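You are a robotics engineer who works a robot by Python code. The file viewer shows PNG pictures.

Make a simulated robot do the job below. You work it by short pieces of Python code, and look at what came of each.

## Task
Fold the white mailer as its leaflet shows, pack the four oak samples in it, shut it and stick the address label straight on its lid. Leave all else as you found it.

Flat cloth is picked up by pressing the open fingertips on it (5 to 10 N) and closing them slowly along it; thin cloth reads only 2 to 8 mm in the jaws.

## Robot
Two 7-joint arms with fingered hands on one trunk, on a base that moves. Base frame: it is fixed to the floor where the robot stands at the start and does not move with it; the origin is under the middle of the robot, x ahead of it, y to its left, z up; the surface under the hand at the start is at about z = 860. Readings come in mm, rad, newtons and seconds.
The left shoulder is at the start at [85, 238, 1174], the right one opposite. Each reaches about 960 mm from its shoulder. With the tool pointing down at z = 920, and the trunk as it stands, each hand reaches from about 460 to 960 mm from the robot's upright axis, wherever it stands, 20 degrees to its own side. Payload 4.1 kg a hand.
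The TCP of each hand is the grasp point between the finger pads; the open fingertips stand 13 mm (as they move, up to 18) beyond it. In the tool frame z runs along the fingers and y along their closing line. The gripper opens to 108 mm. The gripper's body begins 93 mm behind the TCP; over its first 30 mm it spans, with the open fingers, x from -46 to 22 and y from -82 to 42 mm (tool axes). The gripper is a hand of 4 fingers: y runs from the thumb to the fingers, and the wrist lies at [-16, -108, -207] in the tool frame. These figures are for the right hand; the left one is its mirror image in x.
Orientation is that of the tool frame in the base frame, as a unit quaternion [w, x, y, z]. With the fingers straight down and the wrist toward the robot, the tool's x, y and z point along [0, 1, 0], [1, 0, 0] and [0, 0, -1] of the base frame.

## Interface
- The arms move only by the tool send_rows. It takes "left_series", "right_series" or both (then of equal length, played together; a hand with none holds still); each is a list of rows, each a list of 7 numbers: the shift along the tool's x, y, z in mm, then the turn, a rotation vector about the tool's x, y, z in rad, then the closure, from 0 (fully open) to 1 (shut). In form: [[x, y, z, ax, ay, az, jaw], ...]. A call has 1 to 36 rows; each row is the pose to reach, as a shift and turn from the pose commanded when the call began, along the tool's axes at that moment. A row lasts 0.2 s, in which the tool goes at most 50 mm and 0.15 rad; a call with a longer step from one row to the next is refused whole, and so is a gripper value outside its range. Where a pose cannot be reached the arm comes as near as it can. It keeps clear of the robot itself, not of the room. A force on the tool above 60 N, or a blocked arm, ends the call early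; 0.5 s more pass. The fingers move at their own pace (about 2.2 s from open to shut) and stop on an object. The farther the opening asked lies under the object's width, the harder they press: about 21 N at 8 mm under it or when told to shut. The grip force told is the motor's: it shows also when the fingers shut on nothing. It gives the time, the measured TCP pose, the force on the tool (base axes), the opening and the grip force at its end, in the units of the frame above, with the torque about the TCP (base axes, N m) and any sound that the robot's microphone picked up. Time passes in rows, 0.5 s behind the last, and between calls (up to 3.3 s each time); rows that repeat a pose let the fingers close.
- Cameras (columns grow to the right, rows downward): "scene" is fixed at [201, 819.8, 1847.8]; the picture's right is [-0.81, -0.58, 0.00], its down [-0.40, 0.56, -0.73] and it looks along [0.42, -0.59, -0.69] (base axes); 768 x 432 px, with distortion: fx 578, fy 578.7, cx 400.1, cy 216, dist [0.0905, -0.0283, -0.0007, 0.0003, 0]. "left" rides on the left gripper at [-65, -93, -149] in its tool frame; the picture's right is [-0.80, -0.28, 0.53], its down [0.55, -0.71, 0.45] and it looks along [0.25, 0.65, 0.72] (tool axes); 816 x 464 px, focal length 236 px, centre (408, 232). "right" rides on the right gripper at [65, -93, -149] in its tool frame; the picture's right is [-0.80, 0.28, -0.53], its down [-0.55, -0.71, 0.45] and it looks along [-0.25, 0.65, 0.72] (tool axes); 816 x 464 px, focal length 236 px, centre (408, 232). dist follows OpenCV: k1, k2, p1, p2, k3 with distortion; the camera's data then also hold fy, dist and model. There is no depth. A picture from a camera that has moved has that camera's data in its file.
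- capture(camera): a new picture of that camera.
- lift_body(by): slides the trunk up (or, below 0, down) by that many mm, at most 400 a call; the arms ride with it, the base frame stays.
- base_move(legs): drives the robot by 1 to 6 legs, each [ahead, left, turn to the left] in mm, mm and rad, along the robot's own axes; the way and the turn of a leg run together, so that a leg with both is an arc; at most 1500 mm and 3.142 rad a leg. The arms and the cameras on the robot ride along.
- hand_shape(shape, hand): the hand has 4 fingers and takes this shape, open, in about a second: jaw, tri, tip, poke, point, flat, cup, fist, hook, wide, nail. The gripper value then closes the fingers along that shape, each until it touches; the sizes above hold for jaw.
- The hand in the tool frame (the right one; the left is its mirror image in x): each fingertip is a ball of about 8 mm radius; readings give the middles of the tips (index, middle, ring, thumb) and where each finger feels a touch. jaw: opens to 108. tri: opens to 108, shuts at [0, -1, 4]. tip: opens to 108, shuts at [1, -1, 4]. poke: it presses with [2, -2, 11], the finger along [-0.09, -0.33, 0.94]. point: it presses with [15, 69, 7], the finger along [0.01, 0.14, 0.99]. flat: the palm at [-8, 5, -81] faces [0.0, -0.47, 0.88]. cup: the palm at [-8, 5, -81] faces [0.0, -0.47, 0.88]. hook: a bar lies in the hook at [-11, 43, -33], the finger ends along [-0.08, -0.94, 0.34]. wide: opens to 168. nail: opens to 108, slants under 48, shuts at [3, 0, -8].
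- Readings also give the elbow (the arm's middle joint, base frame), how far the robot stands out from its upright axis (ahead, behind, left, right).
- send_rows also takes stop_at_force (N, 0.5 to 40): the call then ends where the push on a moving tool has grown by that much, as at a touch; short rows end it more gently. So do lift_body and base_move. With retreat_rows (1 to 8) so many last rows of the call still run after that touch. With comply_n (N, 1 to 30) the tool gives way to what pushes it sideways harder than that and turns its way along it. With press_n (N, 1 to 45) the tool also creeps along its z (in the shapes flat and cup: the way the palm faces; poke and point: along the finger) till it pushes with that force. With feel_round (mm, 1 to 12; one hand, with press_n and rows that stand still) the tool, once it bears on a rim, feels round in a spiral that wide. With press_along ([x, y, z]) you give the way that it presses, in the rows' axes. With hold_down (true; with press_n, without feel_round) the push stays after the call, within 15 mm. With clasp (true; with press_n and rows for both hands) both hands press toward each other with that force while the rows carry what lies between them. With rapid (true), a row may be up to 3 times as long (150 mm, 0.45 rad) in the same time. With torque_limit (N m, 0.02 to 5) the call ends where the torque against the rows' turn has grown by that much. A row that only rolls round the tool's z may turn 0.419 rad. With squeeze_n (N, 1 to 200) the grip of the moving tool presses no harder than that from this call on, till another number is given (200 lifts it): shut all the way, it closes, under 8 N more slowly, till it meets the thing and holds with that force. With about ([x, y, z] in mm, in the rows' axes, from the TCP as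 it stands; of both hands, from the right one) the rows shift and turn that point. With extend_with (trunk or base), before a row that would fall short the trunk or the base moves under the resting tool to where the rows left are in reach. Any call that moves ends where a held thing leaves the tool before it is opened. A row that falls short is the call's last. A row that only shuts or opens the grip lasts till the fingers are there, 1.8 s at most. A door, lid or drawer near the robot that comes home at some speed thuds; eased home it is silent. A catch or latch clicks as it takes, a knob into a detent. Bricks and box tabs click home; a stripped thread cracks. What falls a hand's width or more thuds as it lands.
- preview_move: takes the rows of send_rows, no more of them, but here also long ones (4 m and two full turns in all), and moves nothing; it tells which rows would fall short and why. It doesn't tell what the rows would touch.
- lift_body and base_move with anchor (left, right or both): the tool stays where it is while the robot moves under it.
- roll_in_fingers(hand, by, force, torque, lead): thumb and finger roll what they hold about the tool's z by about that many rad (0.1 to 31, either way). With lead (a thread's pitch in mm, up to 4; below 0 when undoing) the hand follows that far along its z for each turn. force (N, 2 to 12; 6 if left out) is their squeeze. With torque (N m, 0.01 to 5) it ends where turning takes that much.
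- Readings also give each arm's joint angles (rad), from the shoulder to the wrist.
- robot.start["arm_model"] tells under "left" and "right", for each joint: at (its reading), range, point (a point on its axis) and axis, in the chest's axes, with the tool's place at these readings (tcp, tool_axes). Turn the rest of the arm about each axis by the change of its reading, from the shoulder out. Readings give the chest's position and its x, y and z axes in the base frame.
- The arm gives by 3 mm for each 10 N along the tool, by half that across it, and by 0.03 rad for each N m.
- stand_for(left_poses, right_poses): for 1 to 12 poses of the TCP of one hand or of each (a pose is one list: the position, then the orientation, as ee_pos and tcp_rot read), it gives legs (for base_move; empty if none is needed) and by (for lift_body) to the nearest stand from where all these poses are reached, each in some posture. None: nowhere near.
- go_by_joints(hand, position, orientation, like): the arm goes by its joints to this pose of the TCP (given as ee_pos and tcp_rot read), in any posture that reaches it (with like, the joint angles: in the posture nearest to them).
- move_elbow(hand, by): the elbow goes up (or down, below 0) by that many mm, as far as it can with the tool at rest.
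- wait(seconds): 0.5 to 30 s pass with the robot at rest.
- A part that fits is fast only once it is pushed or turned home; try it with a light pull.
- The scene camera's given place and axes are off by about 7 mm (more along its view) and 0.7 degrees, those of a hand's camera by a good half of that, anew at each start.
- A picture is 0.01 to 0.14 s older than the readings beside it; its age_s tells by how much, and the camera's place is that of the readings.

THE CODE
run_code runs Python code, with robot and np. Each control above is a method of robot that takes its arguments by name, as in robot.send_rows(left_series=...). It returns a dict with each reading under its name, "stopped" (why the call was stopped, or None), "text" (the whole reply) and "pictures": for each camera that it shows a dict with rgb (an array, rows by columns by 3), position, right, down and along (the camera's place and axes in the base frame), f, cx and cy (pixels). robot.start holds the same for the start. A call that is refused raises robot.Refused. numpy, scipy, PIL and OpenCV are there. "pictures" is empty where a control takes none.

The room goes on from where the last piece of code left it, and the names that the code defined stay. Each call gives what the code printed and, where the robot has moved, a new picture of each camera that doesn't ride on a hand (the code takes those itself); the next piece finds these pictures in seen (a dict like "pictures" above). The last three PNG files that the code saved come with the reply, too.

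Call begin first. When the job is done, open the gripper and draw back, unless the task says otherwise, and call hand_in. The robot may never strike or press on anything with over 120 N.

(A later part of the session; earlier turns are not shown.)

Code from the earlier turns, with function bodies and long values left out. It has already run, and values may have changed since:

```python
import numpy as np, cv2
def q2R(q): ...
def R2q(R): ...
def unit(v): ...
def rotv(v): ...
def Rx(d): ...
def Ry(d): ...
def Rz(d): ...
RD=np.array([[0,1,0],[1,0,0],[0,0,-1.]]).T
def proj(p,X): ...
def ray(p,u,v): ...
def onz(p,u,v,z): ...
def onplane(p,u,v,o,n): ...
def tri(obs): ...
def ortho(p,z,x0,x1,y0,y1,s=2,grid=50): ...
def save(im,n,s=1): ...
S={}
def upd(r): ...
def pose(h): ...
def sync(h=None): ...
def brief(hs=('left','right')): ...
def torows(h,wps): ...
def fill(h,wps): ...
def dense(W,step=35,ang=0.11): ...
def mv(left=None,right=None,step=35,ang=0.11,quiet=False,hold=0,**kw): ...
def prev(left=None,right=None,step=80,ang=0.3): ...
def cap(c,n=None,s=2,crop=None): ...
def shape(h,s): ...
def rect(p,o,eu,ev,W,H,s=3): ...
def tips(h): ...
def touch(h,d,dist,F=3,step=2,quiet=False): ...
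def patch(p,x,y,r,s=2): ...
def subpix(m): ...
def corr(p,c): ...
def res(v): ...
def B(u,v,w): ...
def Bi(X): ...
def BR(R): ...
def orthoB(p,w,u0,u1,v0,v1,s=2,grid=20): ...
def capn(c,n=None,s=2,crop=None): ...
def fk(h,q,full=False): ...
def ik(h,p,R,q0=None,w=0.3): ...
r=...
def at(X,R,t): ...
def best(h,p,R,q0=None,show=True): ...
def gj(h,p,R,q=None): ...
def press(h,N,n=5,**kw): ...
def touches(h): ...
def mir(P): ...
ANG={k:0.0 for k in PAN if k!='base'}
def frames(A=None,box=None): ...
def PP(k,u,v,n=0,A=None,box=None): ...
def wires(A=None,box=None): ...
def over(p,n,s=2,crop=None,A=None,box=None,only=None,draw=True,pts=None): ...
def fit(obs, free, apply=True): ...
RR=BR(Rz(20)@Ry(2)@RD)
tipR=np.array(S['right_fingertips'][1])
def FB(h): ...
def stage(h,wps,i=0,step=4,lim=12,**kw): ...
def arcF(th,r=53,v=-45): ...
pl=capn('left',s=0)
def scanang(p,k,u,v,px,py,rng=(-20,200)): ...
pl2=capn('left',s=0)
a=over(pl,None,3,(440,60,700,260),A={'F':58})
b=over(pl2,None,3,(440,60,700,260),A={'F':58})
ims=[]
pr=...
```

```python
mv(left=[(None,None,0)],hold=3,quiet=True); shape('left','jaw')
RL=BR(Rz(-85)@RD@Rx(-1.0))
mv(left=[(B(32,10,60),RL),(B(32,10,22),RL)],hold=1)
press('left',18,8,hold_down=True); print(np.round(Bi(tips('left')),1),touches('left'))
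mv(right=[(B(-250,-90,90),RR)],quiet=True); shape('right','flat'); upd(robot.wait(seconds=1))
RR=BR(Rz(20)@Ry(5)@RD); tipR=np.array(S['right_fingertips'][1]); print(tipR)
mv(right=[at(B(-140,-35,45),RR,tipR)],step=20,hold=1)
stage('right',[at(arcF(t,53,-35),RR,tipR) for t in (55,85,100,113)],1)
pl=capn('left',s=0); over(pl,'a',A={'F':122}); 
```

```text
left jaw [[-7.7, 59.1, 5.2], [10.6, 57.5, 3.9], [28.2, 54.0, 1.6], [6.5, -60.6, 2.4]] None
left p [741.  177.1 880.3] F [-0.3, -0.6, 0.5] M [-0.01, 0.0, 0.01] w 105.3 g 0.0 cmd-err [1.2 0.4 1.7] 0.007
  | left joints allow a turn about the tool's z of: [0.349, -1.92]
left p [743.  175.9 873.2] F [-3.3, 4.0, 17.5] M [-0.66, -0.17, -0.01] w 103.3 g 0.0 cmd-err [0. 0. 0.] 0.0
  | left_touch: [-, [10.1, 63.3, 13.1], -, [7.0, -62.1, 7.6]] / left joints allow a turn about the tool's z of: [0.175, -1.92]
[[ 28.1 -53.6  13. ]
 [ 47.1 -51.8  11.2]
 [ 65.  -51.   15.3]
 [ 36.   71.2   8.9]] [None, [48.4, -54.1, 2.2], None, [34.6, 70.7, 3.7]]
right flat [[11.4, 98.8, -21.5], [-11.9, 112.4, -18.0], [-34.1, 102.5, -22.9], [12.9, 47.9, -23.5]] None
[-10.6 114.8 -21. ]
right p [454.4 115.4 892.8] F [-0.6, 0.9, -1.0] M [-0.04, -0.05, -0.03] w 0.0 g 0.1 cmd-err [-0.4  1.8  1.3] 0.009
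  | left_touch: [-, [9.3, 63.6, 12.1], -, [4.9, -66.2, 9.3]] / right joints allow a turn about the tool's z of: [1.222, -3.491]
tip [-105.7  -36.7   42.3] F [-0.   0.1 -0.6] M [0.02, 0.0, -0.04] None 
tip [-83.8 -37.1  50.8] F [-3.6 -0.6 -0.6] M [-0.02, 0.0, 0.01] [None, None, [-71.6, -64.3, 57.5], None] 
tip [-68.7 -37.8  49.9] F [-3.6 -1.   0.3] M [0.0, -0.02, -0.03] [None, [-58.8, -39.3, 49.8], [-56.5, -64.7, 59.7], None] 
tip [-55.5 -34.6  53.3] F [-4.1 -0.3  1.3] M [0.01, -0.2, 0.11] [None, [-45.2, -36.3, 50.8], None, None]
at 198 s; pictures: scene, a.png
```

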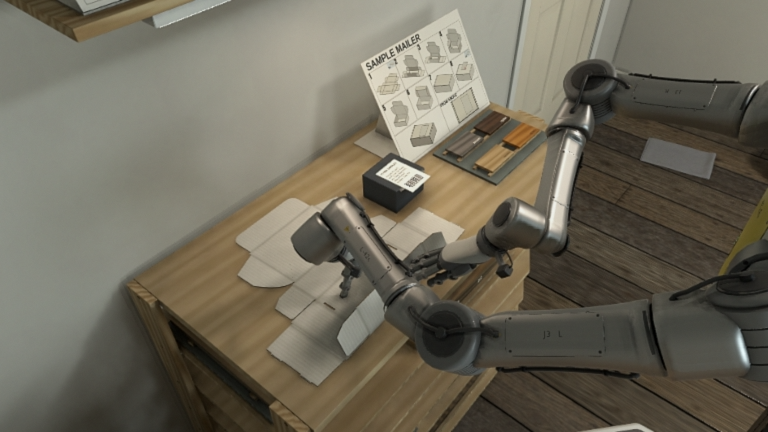

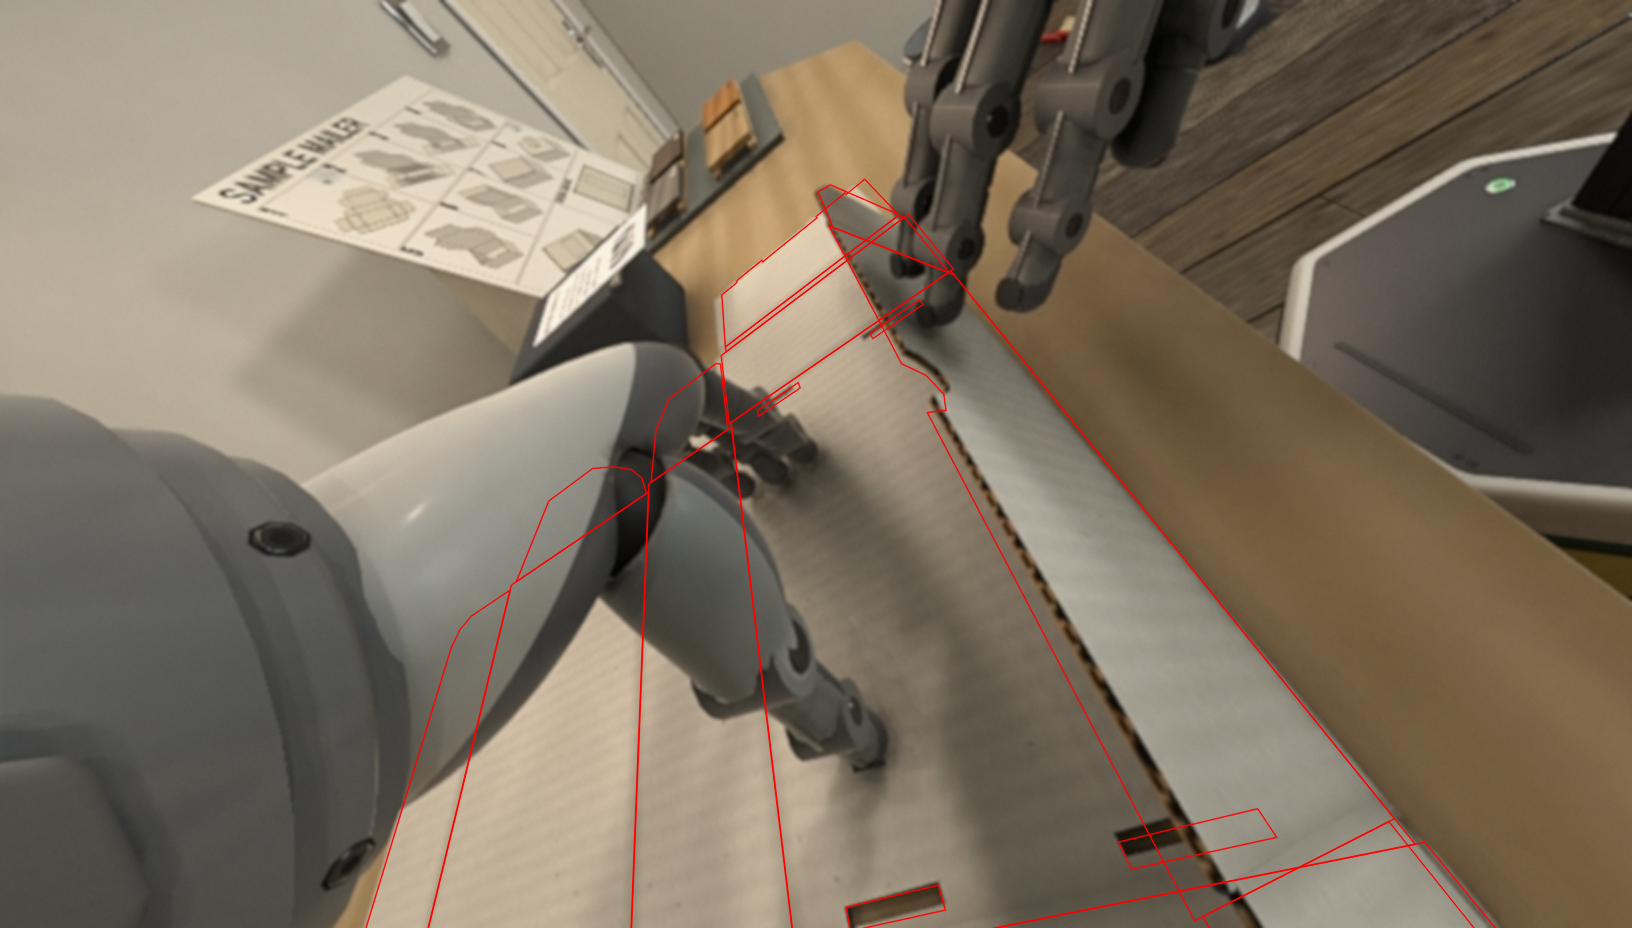

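```python
mv(right=[at(arcF(90,53,-35),RR,tipR),at(B(-120,-35,55),RR,tipR)],step=8,quiet=True)
upd(robot.wait(seconds=2))
pl=capn('left',s=0); over(pl,'a',A={'F':85}); pr=capn('right',s=0); over(pr,'b',A={'F':85})
```

```text
at 206 s; pictures: scene, a.png, b.png
```

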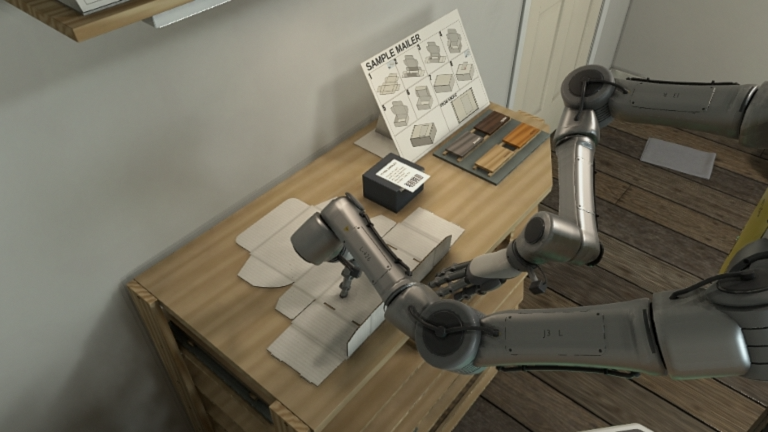

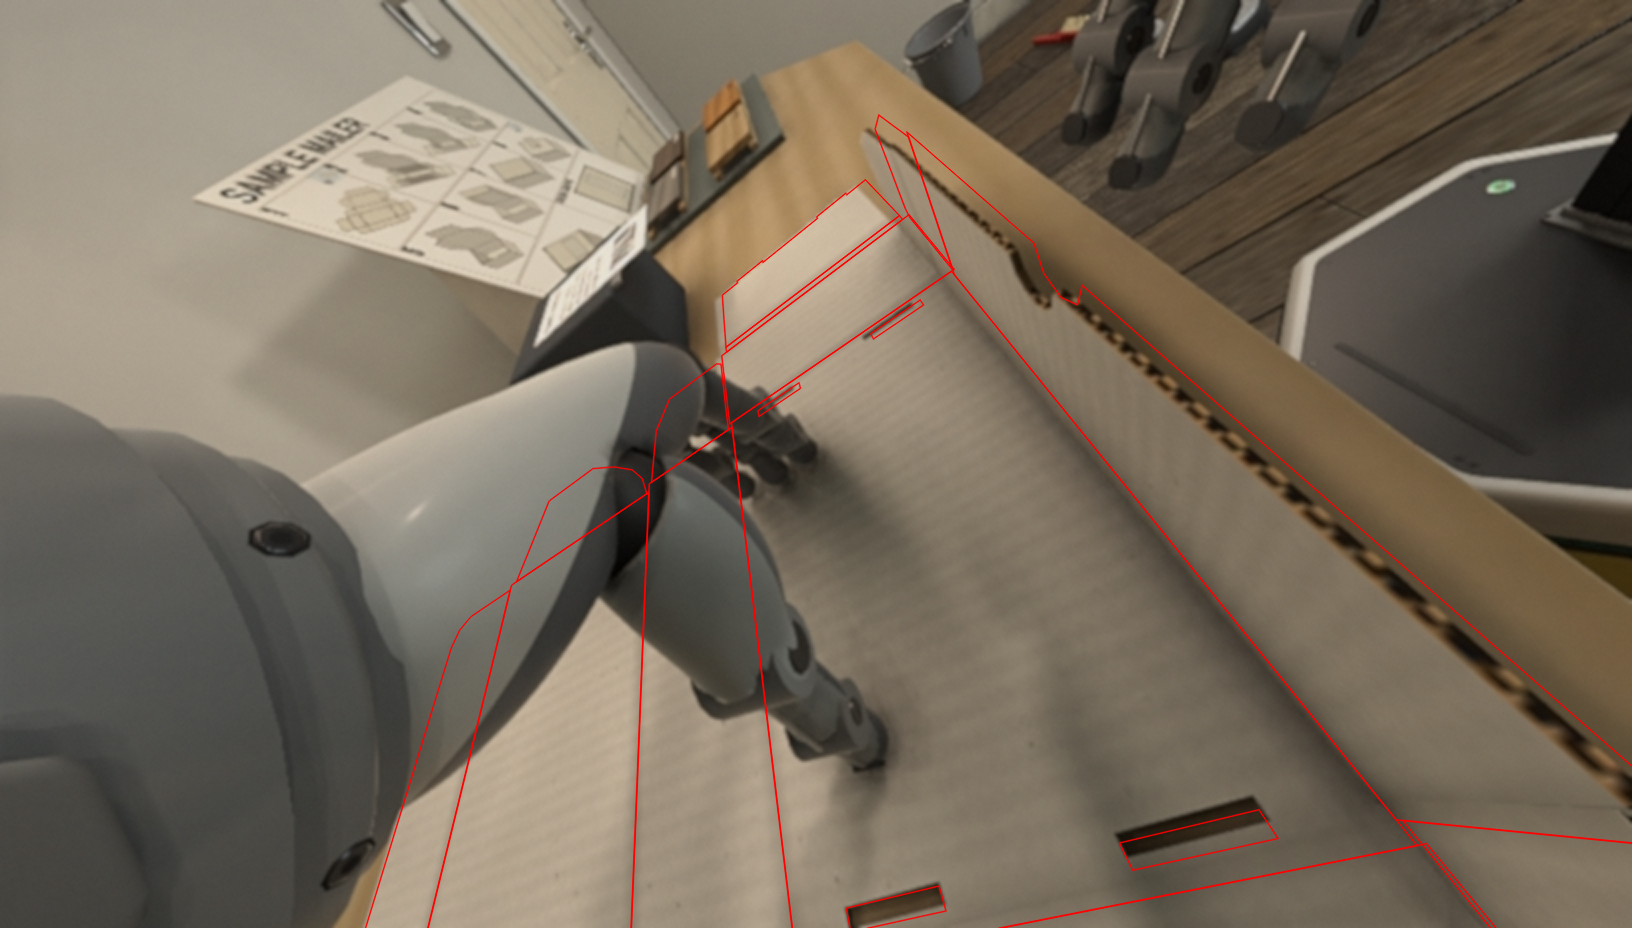

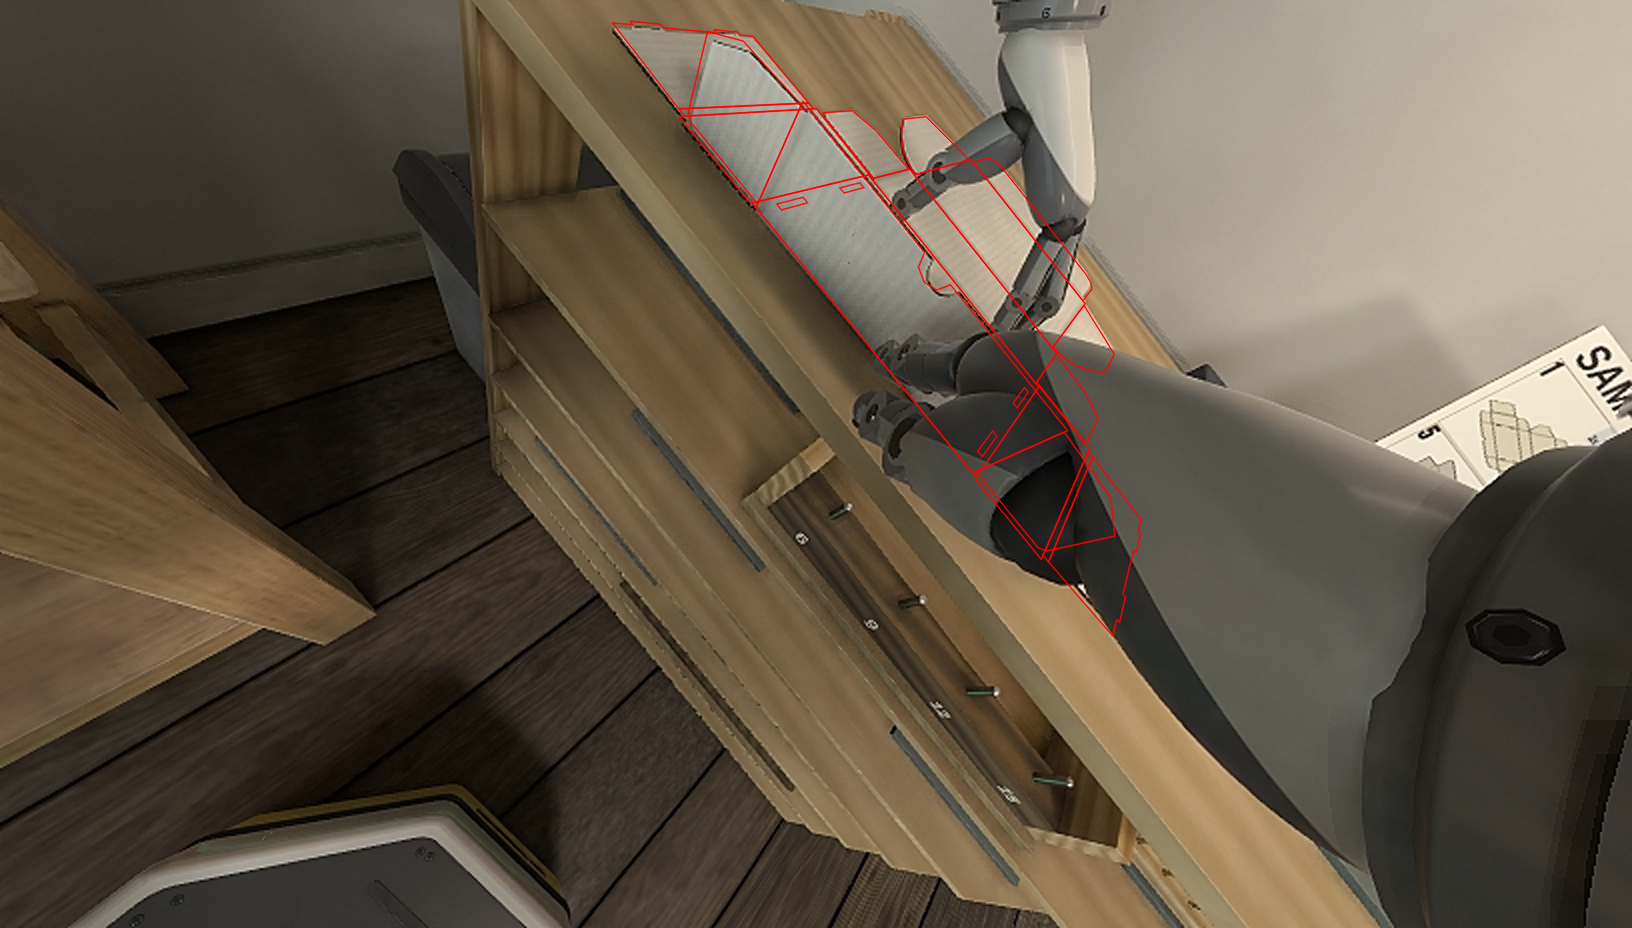

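```python
fit([(pl,'base',-54,106,1254/2,797/2),(pl,'base',-24,106,1116/2,835/2),(pl,'base',24,106,939/2,884/2),(pl,'base',54,106,846/2,908/2),(pl,'base',-24,-108.5,865/2,336/2),(pl,'F',-145,11,1057/2,296/2),(pl,'F',-145,-11,1012/2,254/2),(pl,'Ir',68,-262,722/2,296/2),(pr,'Il',-68,262,613/2,26/2)],['x','y','a','F'])
tipL=np.array([11,114,-21.])
for dx in (0,100,170):
    print('base forward',dx)
    for yaw in (-40,-60):
        p,R=at(B(245,150,11),BR(Rz(yaw)@RD),tipL); best('left',p-[dx,0,0],R)
    p=B(-74,-30,45); best('right',p-[dx,0,0],BR(RD)); best('right',p-[dx,0,-70],BR(RD))
```

```text
{'x': 710.6, 'y': 168.2, 'a': -2.3, 'F': 88.5} res [ 0.1  1.9  0.3  0.6 -0.5 -1.  -0.1 -1.1  1.2  0.2 -0.7 -1.3 -0.8 -1.2
 -2.   0.4 -1.2 -1.3]
base forward 0
left [ 1.12  0.54 -0.74  0.37  1.58 -0.89 -0.99] err 37.9 0.085 margin 0.33 j 4 elbow [ 437.  344. 1172.] wrist [ 749.  441. 1066.]
left [ 1.12  0.56 -0.65  0.36  1.58 -1.03 -1.34] err 83.1 0.194 margin 0.33 j 4 elbow [ 436.  354. 1179.] wrist [ 747.  460. 1080.]
right [ 1.24  0.19 -1.5   1.49  0.58 -1.42  1.74] err 0.0 0.0 margin 0.59 j 6 elbow [ 446. -199. 1157.] wrist [ 527.  129. 1112.]
right [ 1.44  0.26 -1.55  1.6   0.78 -1.42  1.82] err 0.0 0.0 margin 0.59 j 6 elbow [ 468. -203. 1237.] wrist [ 527.  129. 1182.]
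base forward 100
left [ 0.8   0.68 -0.48  0.96  1.28 -1.05 -0.69] err 0.0 0.0 margin 0.93 j 4 elbow [ 361.  427. 1099.] wrist [ 700.  462. 1057.]
left [ 1.08  0.59 -0.58  0.37  1.58 -1.19 -1.39] err 23.2 0.058 margin 0.33 j 4 elbow [ 427.  371. 1171.] wrist [ 730.  493. 1065.]
right [ 1.48  0.22 -1.81  1.82  0.73 -1.43  2.19] err 0.0 0.0 margin 0.58 j 6 elbow [ 466. -185. 1240.] wrist [ 427.  129. 1112.]
right [ 1.65  0.27 -1.77  1.92  0.88 -1.42  2.21] err 0.0 0.0 margin 0.58 j 6 elbow [ 470. -185. 1310.] wrist [ 427.  129. 1182.]
base forward 170
left [ 0.59  0.84 -0.51  1.38  1.26 -1.01 -0.47] err 0.0 0.0 margin 1.0 j 6 elbow [ 289.  491. 1081.] wrist [ 630.  462. 1057.]
left [ 0.79  0.69 -0.34  0.88  1.39 -1.31 -1.15] err 0.0 0.0 margin 0.7 j 6 elbow [ 360.  433. 1104.] wrist [ 693.  507. 1057.]
right [ 1.59  0.16 -1.91  1.99  0.78 -1.47  2.43] err 0.0 0.0 margin 0.53 j 4 elbow [ 464. -154. 1272.] wrist [ 357.  129. 1112.]
right [ 1.75  0.22 -1.84  2.09  0.92 -1.45  2.44] err 0.0 0.0 margin 0.43 j 4 elbow [ 463. -154. 1342.] wrist [ 357.  129. 1182.]
at 206 s; pictures: none, as the robot has not moved
```

```python
mv(left=[(pose('left')[0]+[0,0,30],)],step=10,quiet=True)
mv(left=[(B(32,10,150),),(B(-60,200,170),BR(Rz(-45)@RD))],right=[(B(-230,-90,170),)],quiet=True)
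r=upd(robot.base_move(legs=[[120,0,0]])); sync(); print(r['stopped'],S['robot x, y, heading']); brief()
shape('right','jaw'); shape('left','flat')
pl=capn('left',s=0); over(pl,'a'); pr=capn('right',s=0); over(pr,'b')
```

```text
Traceback (most recent call last):
  File "code34", line 3, in <module>
    mv(left=[(B(32,10,150),),(B(-60,200,170),BR(Rz(-45)@RD))],right=[(B(-230,-90,170),)],quiet=True)
    ~~^^^^^^^^^^^^^^^^^^^^^^^^^^^^^^^^^^^^^^^^^^^^^^^^^^^^^^^^^^^^^^^^^^^^^^^^^^^^^^^^^^^^^^^^^^^^^^
IndexError: list index out of range
at 209 s; pictures: scene
```

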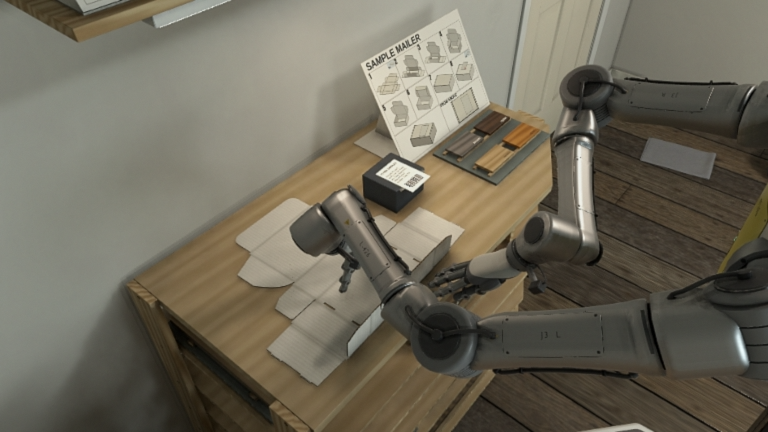

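```python
mv(left=[(B(32,10,150),),(B(-60,200,170),BR(Rz(-45)@RD))],right=[(B(-230,-90,170),),None],quiet=True)
r=upd(robot.base_move(legs=[[120,0,0]])); sync(); print(r['stopped'],S['robot x, y, heading']); brief()
shape('right','jaw'); shape('left','flat')
pl=capn('left',s=0); over(pl,'a'); pr=capn('right',s=0); over(pr,'b')
```

```text
None [121.3, 1.9, -0.001]
left p [ 778.9  368.3 1029.8] F [0.3, 0.1, -0.2] M [-0.01, -0.01, 0.0] w 104.2 g 0.0 cmd-err [0. 0. 0.] 0.0
right p [ 598.2   87.9 1029. ] F [0.2, 0.1, -0.2] M [0.0, 0.03, -0.02] w 0.0 g 0.1 cmd-err [0. 0. 0.] 0.0
right jaw [[9.2, 63.1, 3.2], [-10.3, 66.4, 4.0], [-27.8, 70.0, -1.8], [-6.1, -53.8, 4.1]] None
left flat [[-13.2, 102.4, -23.7], [10.8, 109.9, -16.2], [34.9, 103.3, -21.6], [-12.5, 50.2, -26.7]] None
at 216 s; pictures: scene, a.png, b.png
```

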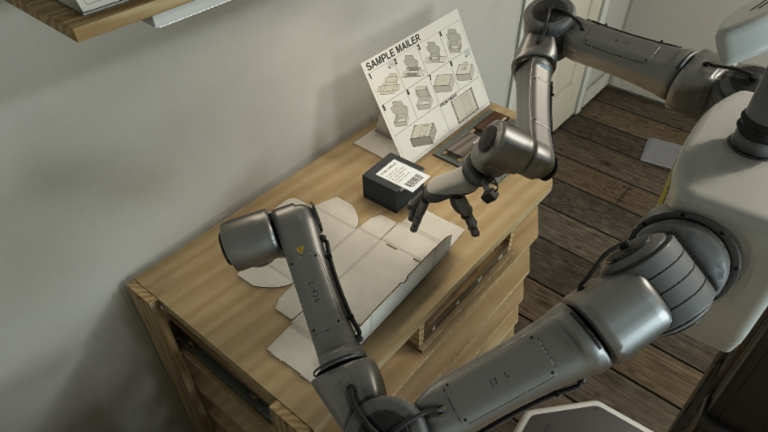

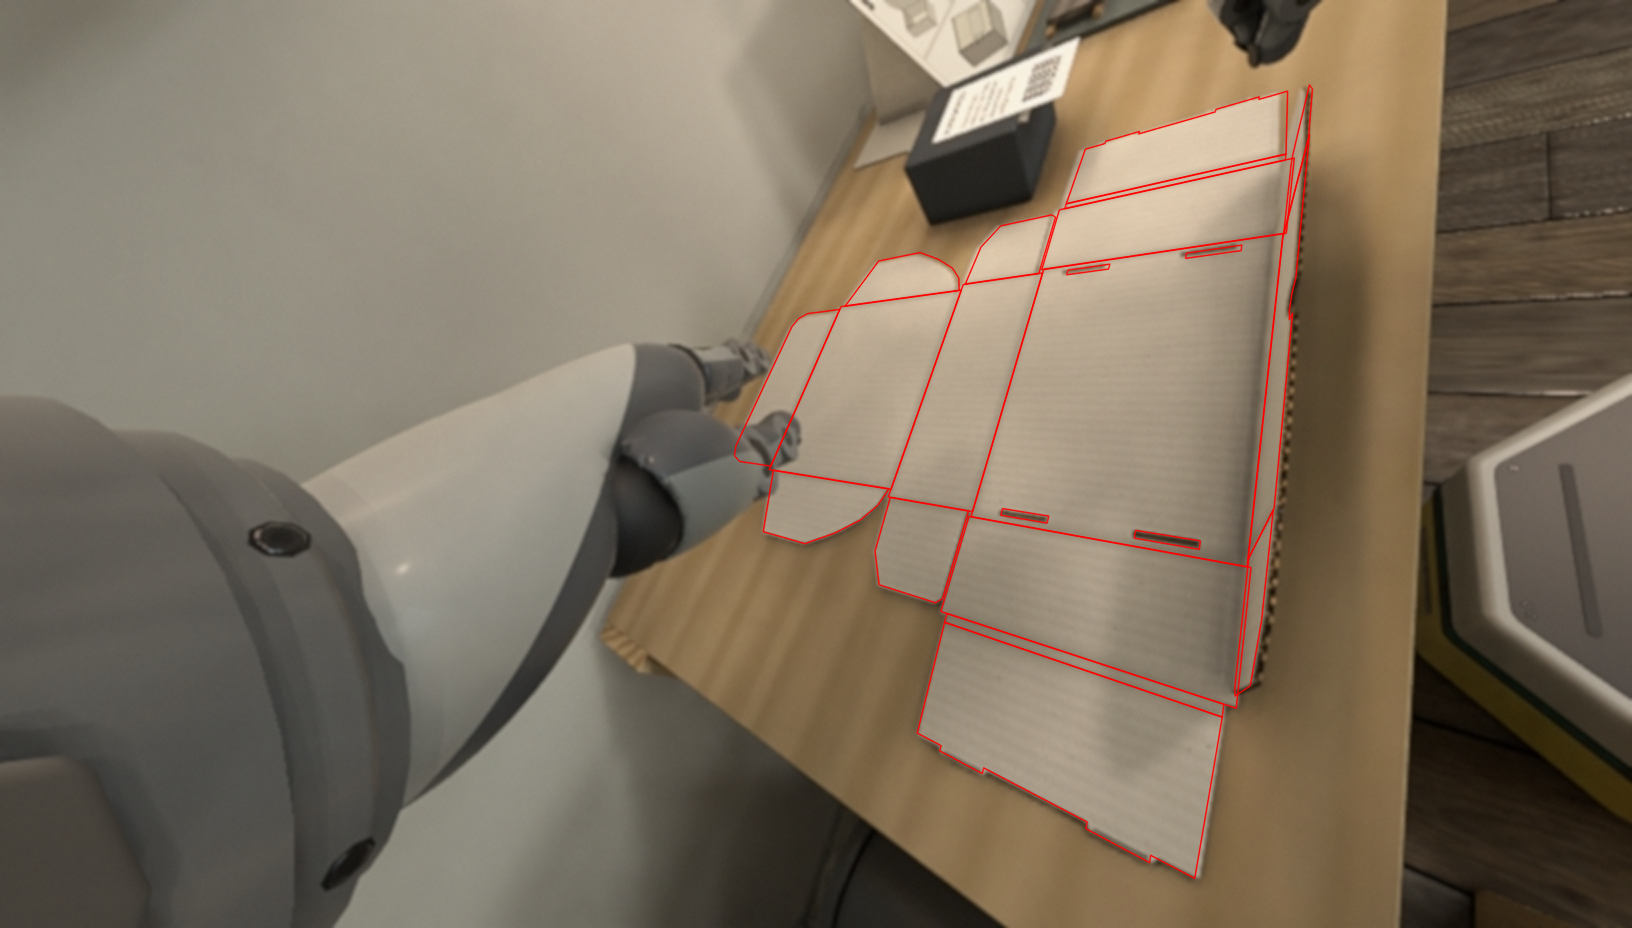

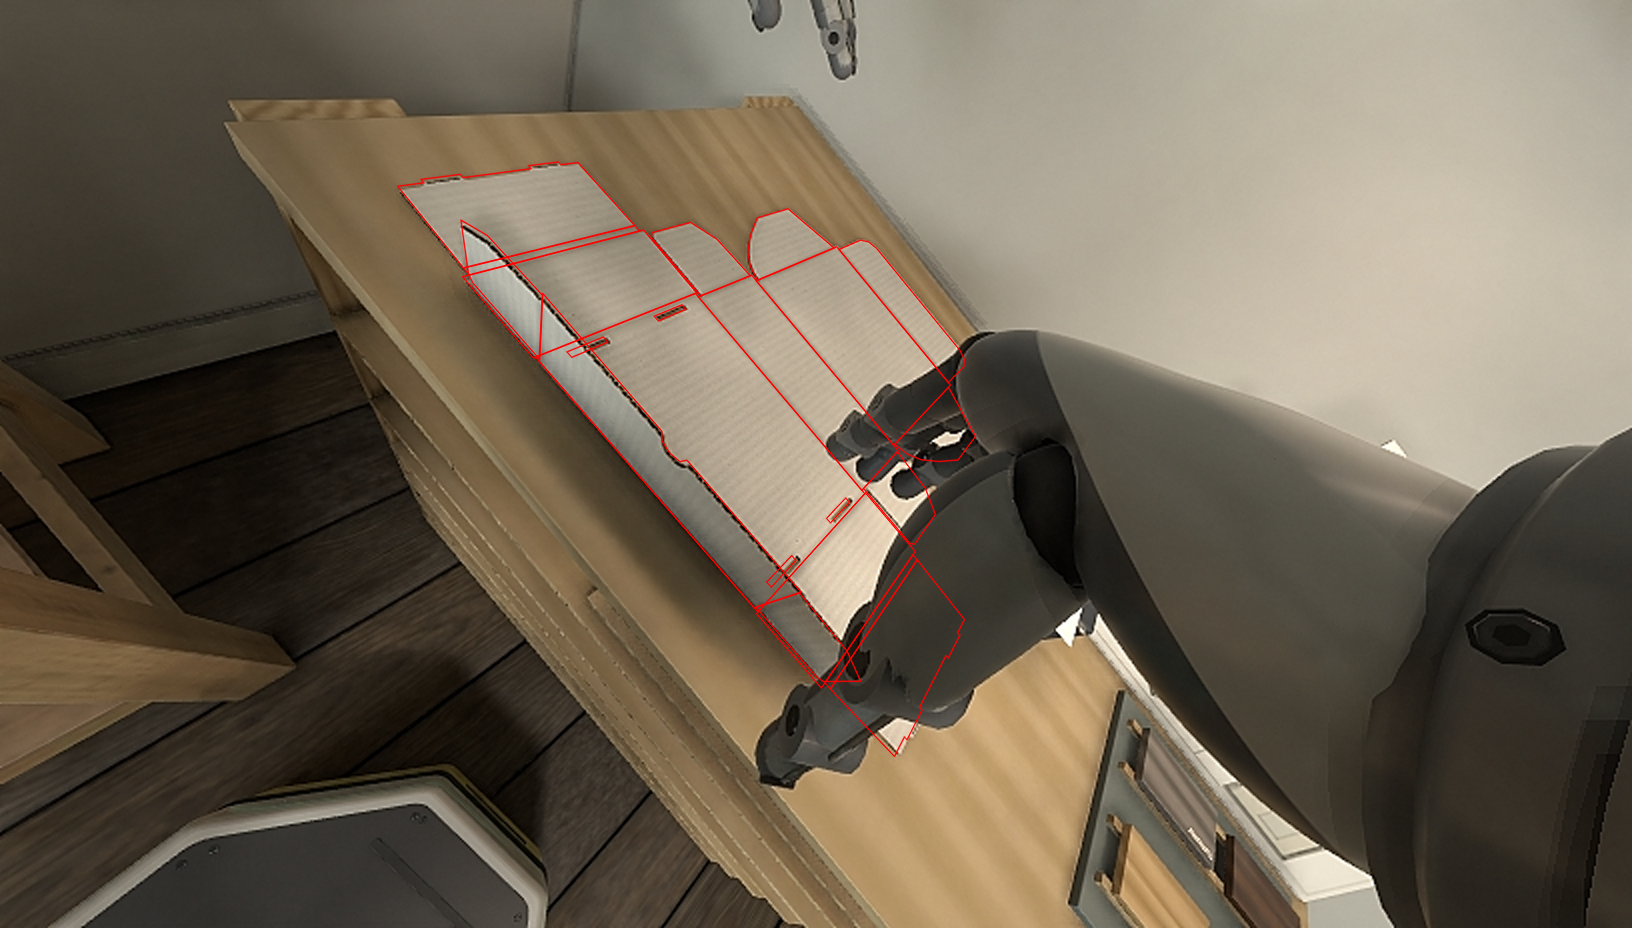

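```python
ANG['F']=87.5
tipL=np.array(S['left_fingertips'][1]); print(tipL)
RLw=BR(Rz(-45)@RD)
prev(left=[at(B(200,215,90),RLw,tipL),at(B(205,205,14),RLw,tipL),at(B(225,140,14),RLw,tipL)])
prev(right=[(B(-76,-25,120),BR(RD)),(B(-76,-25,38),BR(RD)),(B(-95,-25,120),BR(Ry(8)@RD))])
mv(right=[(B(-76,-25,120),BR(RD),0.6)],hold=4)
mv(right=[(B(-76,-25,38),BR(RD))],step=12,hold=1)
print(np.round(Bi(tips('right')),1))
mv(right=[(None,None,1.0)],hold=5); print(np.round(Bi(tips('right')),1),touches('right'))
```

```text
[ 10.8 109.9 -16.2]
every row is in reach
left fingertips at the last pose, as now bent (base frame): [[918.0, 287.0, 882.0], [940.0, 299.0, 875.0], [953.0, 320.0, 882.0], [883.0, 326.0, 885.0]]
every row is in reach
right fingertips at the last pose, as now bent (base frame): [[676.0, 152.0, 968.0], [675.0, 133.0, 967.0], [675.0, 115.0, 971.0], [554.0, 141.0, 986.0]]
right p [634.1 145.  979.7] F [-1.0, -0.5, -0.3] M [-0.05, 0.03, 0.03] w 42.9 g 0.0 cmd-err [-0.4  1.3  0.3] 0.006
  | right joints allow a turn about the tool's z of: [1.047, -1.571]
right p [632.2 146.  899.5] F [-0.8, -0.2, -1.1] M [0.02, -0.01, 0.03] w 42.9 g 0.1 cmd-err [ 1.5  0.3 -1.5] 0.005
  | right joints allow a turn about the tool's z of: [1.222, -4.014]
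[[ -46.8  -17.4   35.6]
 [ -48.8  -35.1   35.2]
 [ -46.8  -52.3   39.5]
 [-107.6  -27.    36.8]]
right p [633.2 146.5 897.5] F [-0.4, 1.2, 0.4] M [-0.01, -0.06, 0.15] w 0.0 g 20.7 cmd-err [-1.  -0.5  2. ] 0.004
  | right_touch: [[2.2, -0.8, 4.1], [-8.7, -0.6, 3.8], [-28.4, -2.4, 0.8], [1.5, -5.4, 2.5]] / right joints allow a turn about the tool's z of: [1.222, -4.014]
[[-73.4 -22.4  33.7]
 [-73.9 -34.3  33.4]
 [-73.3 -52.8  36.6]
 [-87.8 -23.9  34.7]] [[-77.3, -22.6, 33.4], [-77.1, -33.5, 33.7], [-78.9, -53.2, 36.6], [-81.9, -23.3, 35.0]]
at 224 s; pictures: scene
```

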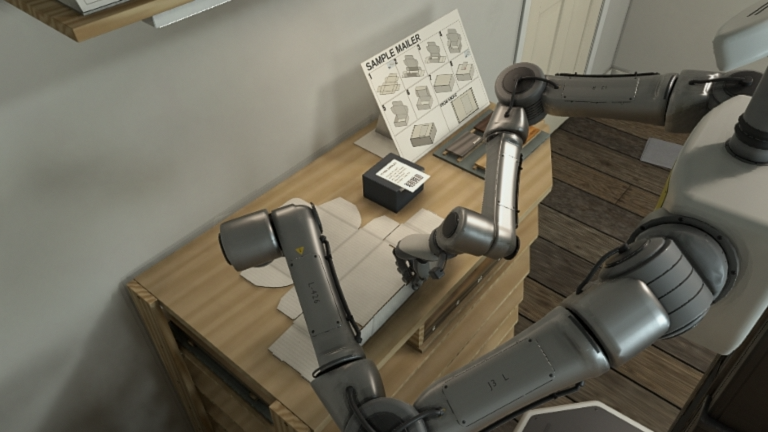

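```python
mv(right=[(B(-80,-25,60),BR(Ry(2)@RD)),(B(-92,-25,120),BR(Ry(7)@RD))],step=8,hold=1)
mv(left=[at(B(170,225,70),RLw,tipL)],hold=1)
pl=capn('left'); pr=capn('right')
```

```text
right p [618.5 146.7 978.7] F [0.5, 0.2, -0.5] M [0.04, -0.02, 0.03] w 0.0 g 21.4 cmd-err [-0.8  0.2  1.3] 0.005
  | right_touch: [[5.4, -1.3, 4.2], [-9.7, -3.2, 3.0], [-27.1, -4.7, -0.1], [0.0, -5.3, 2.4]] / right joints allow a turn about the tool's z of: [1.222, -1.396]
left p [807.3 458.8 914. ] F [0.1, 0.5, -0.6] M [0.06, 0.0, 0.01] w 0.0 g 0.0 cmd-err [-0.2  0.9 -0.2] 0.006
  | right_touch: [[9.8, -2.2, 4.4], [-9.7, -2.9, 2.9], [-26.9, -4.2, 1.3], [0.3, -4.6, 3.4]] / left joints allow a turn about the tool's z of: [0.873, -3.142]
at 228 s; pictures: scene, left.png, right.png
```

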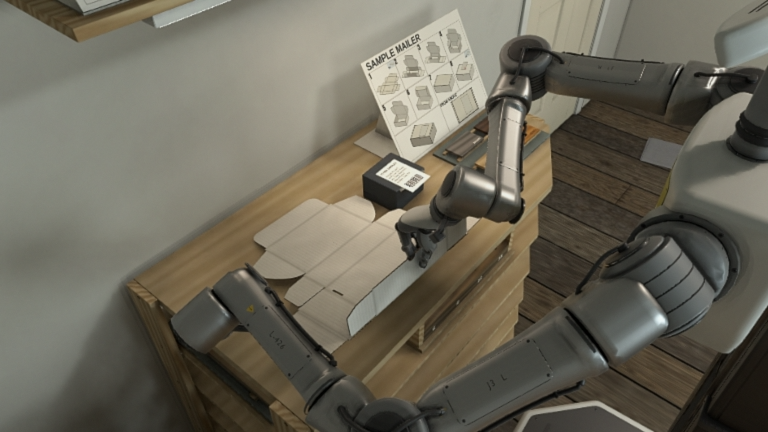

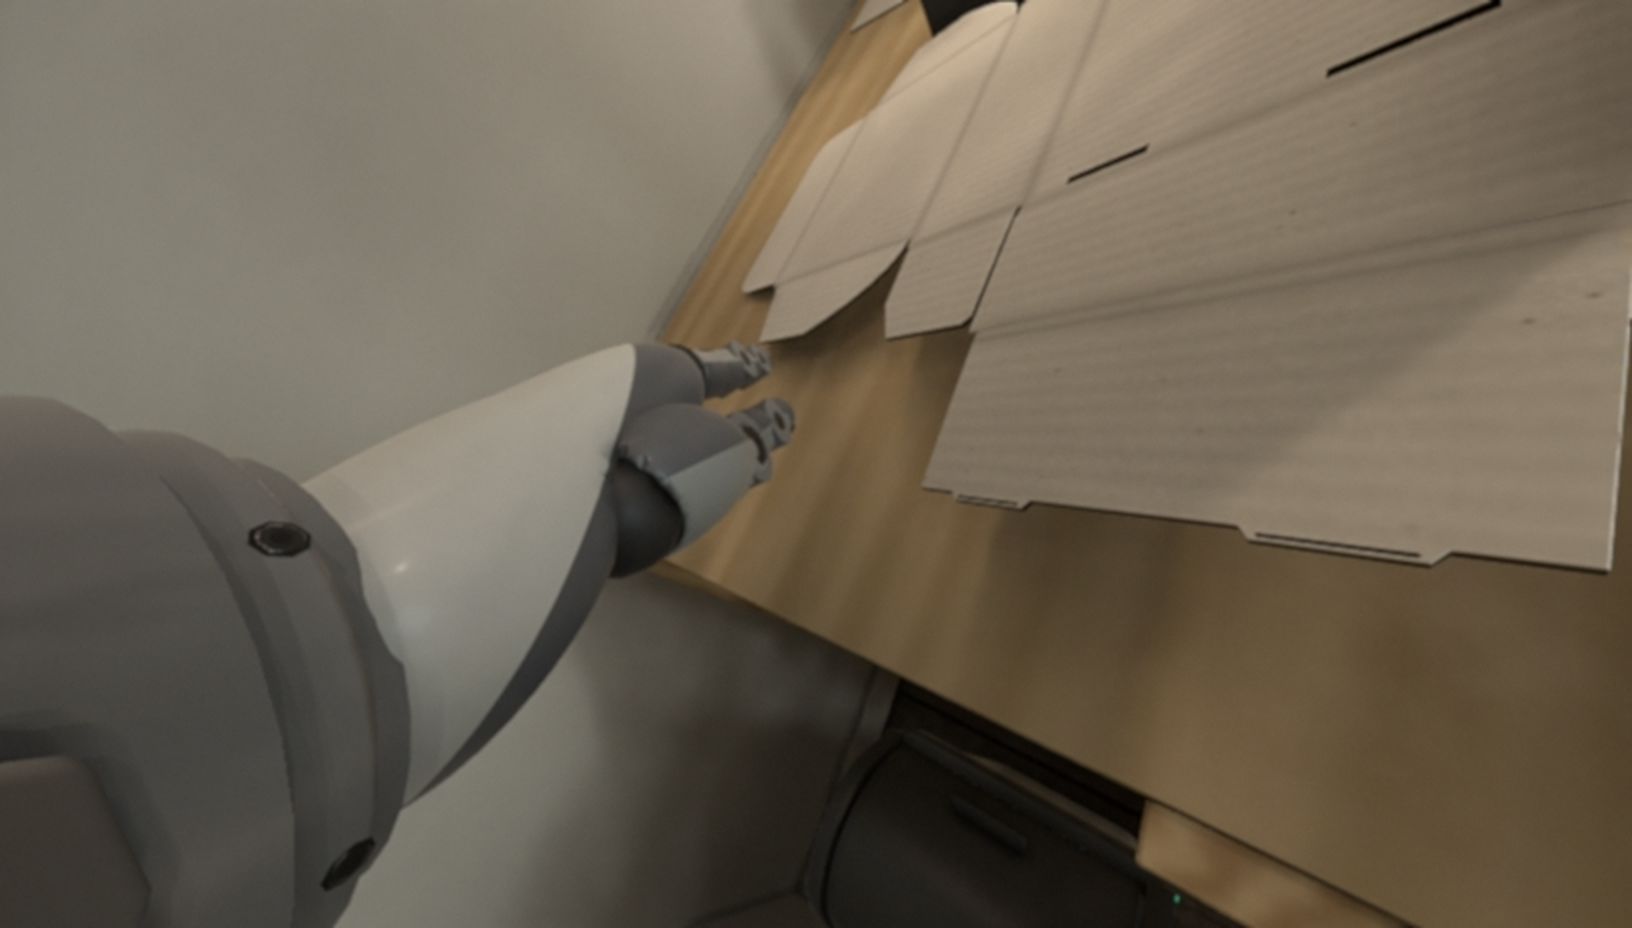

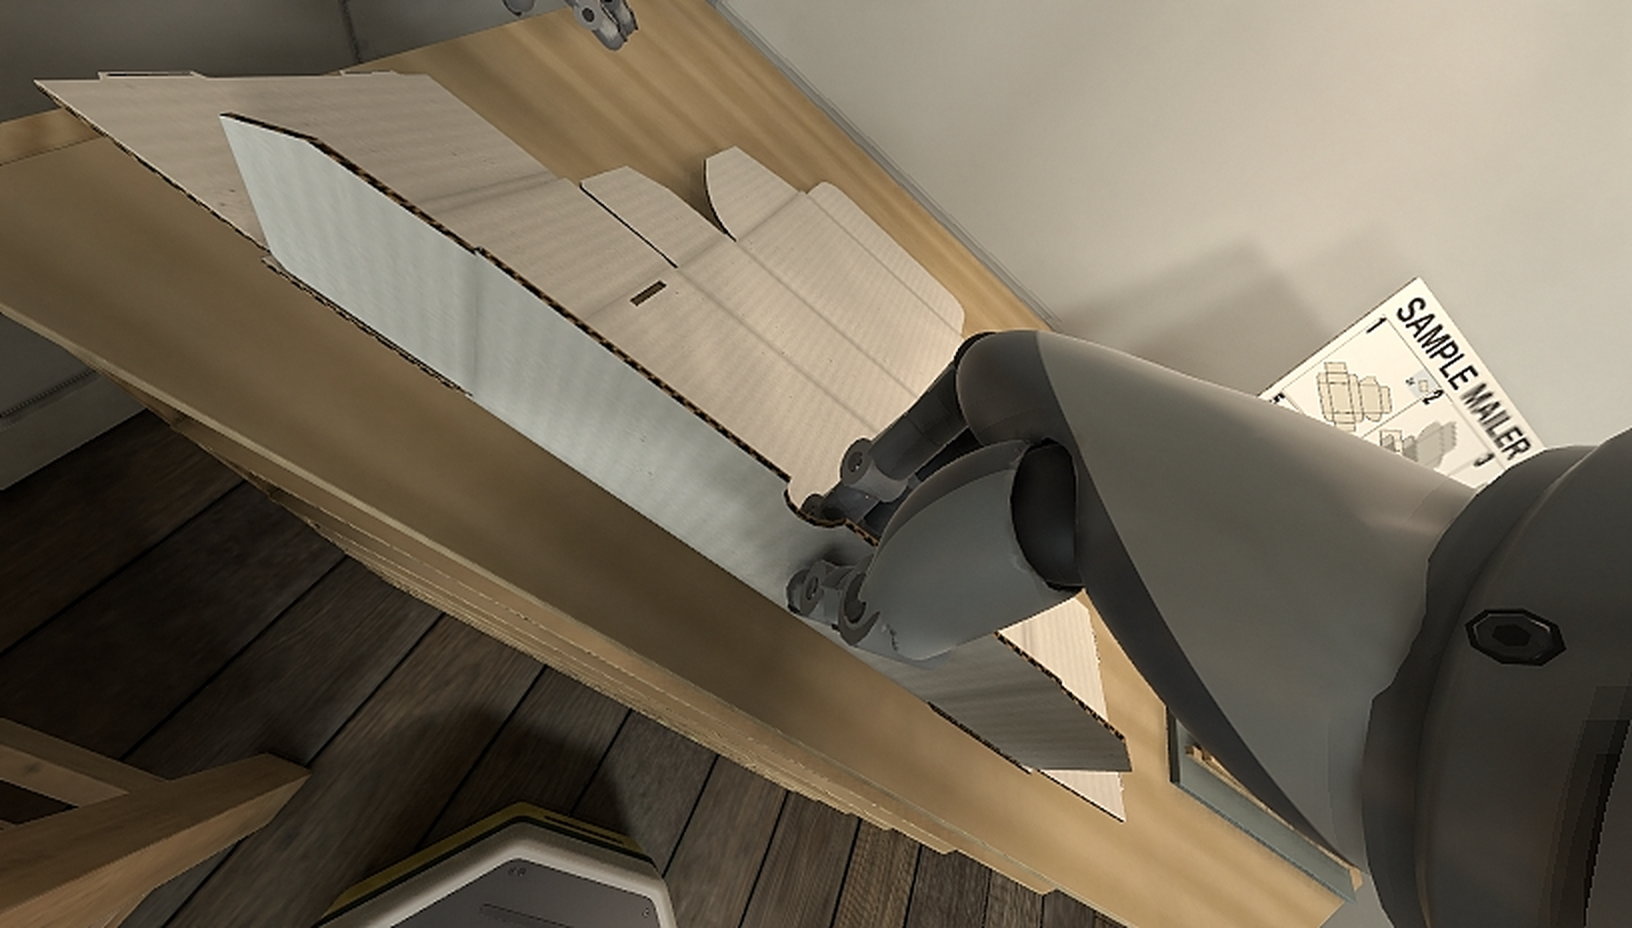

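```python
def t2(a,b,pa=None,pb=None):
    X,e=tri([(pa or pl,a[0]/2,a[1]/2),(pb or pr,b[0]/2,b[1]/2)]); print(np.round(Bi(X),1),e); return X
t2((760,341),(736,147));t2((803,334),(706,159));t2((775,287),(806,193));t2((886,337),(627,166));t2((923,488),(428,74));t2((1609,570),(36,80));t2((908,242),(734,238))
print(np.round(Bi(tips('left')),1))
```

```text
[241.7 143.1  15.1] [0.3, 0.3]
[189.9 147.5  23.2] [0.3, 0.3]
[270.5  77.    6.4] [1.3, 1.3]
[109.6 168.1  37.7] [0.2, 0.2]
[ 56.4 253.   48.4] [0.8, 0.8]
[-77.1 261.2  79.6] [0.3, 0.3]
[125.3  92.   32.7] [0.4, 0.4]
[[148.1 213.6  78.4]
 [172.7 221.4  75.4]
 [183.5 245.3  80.1]
 [113.  247.   83.5]]
at 228 s; pictures: none, as the robot has not moved
```

```python
mv(right=[(B(-95,-25,120),BR(Rz(5.5)@Ry(-2)@RD))],step=5,ang=0.03,hold=2)
pl=capn('left'); pr=capn('right')
```

```text
right p [615.1 146.1 978.4] F [0.3, -0.7, -1.0] M [0.0, 0.04, 0.05] w 0.0 g 20.8 cmd-err [-0.4  1.   1.6] 0.01
  | right_touch: [[4.8, -2.5, 3.9], [-8.8, -3.1, 3.3], [-26.9, -5.7, -0.1], [0.1, -6.5, 2.6]] / right joints allow a turn about the tool's z of: [1.047, -3.316]
at 231 s; pictures: scene, left.png, right.png
```

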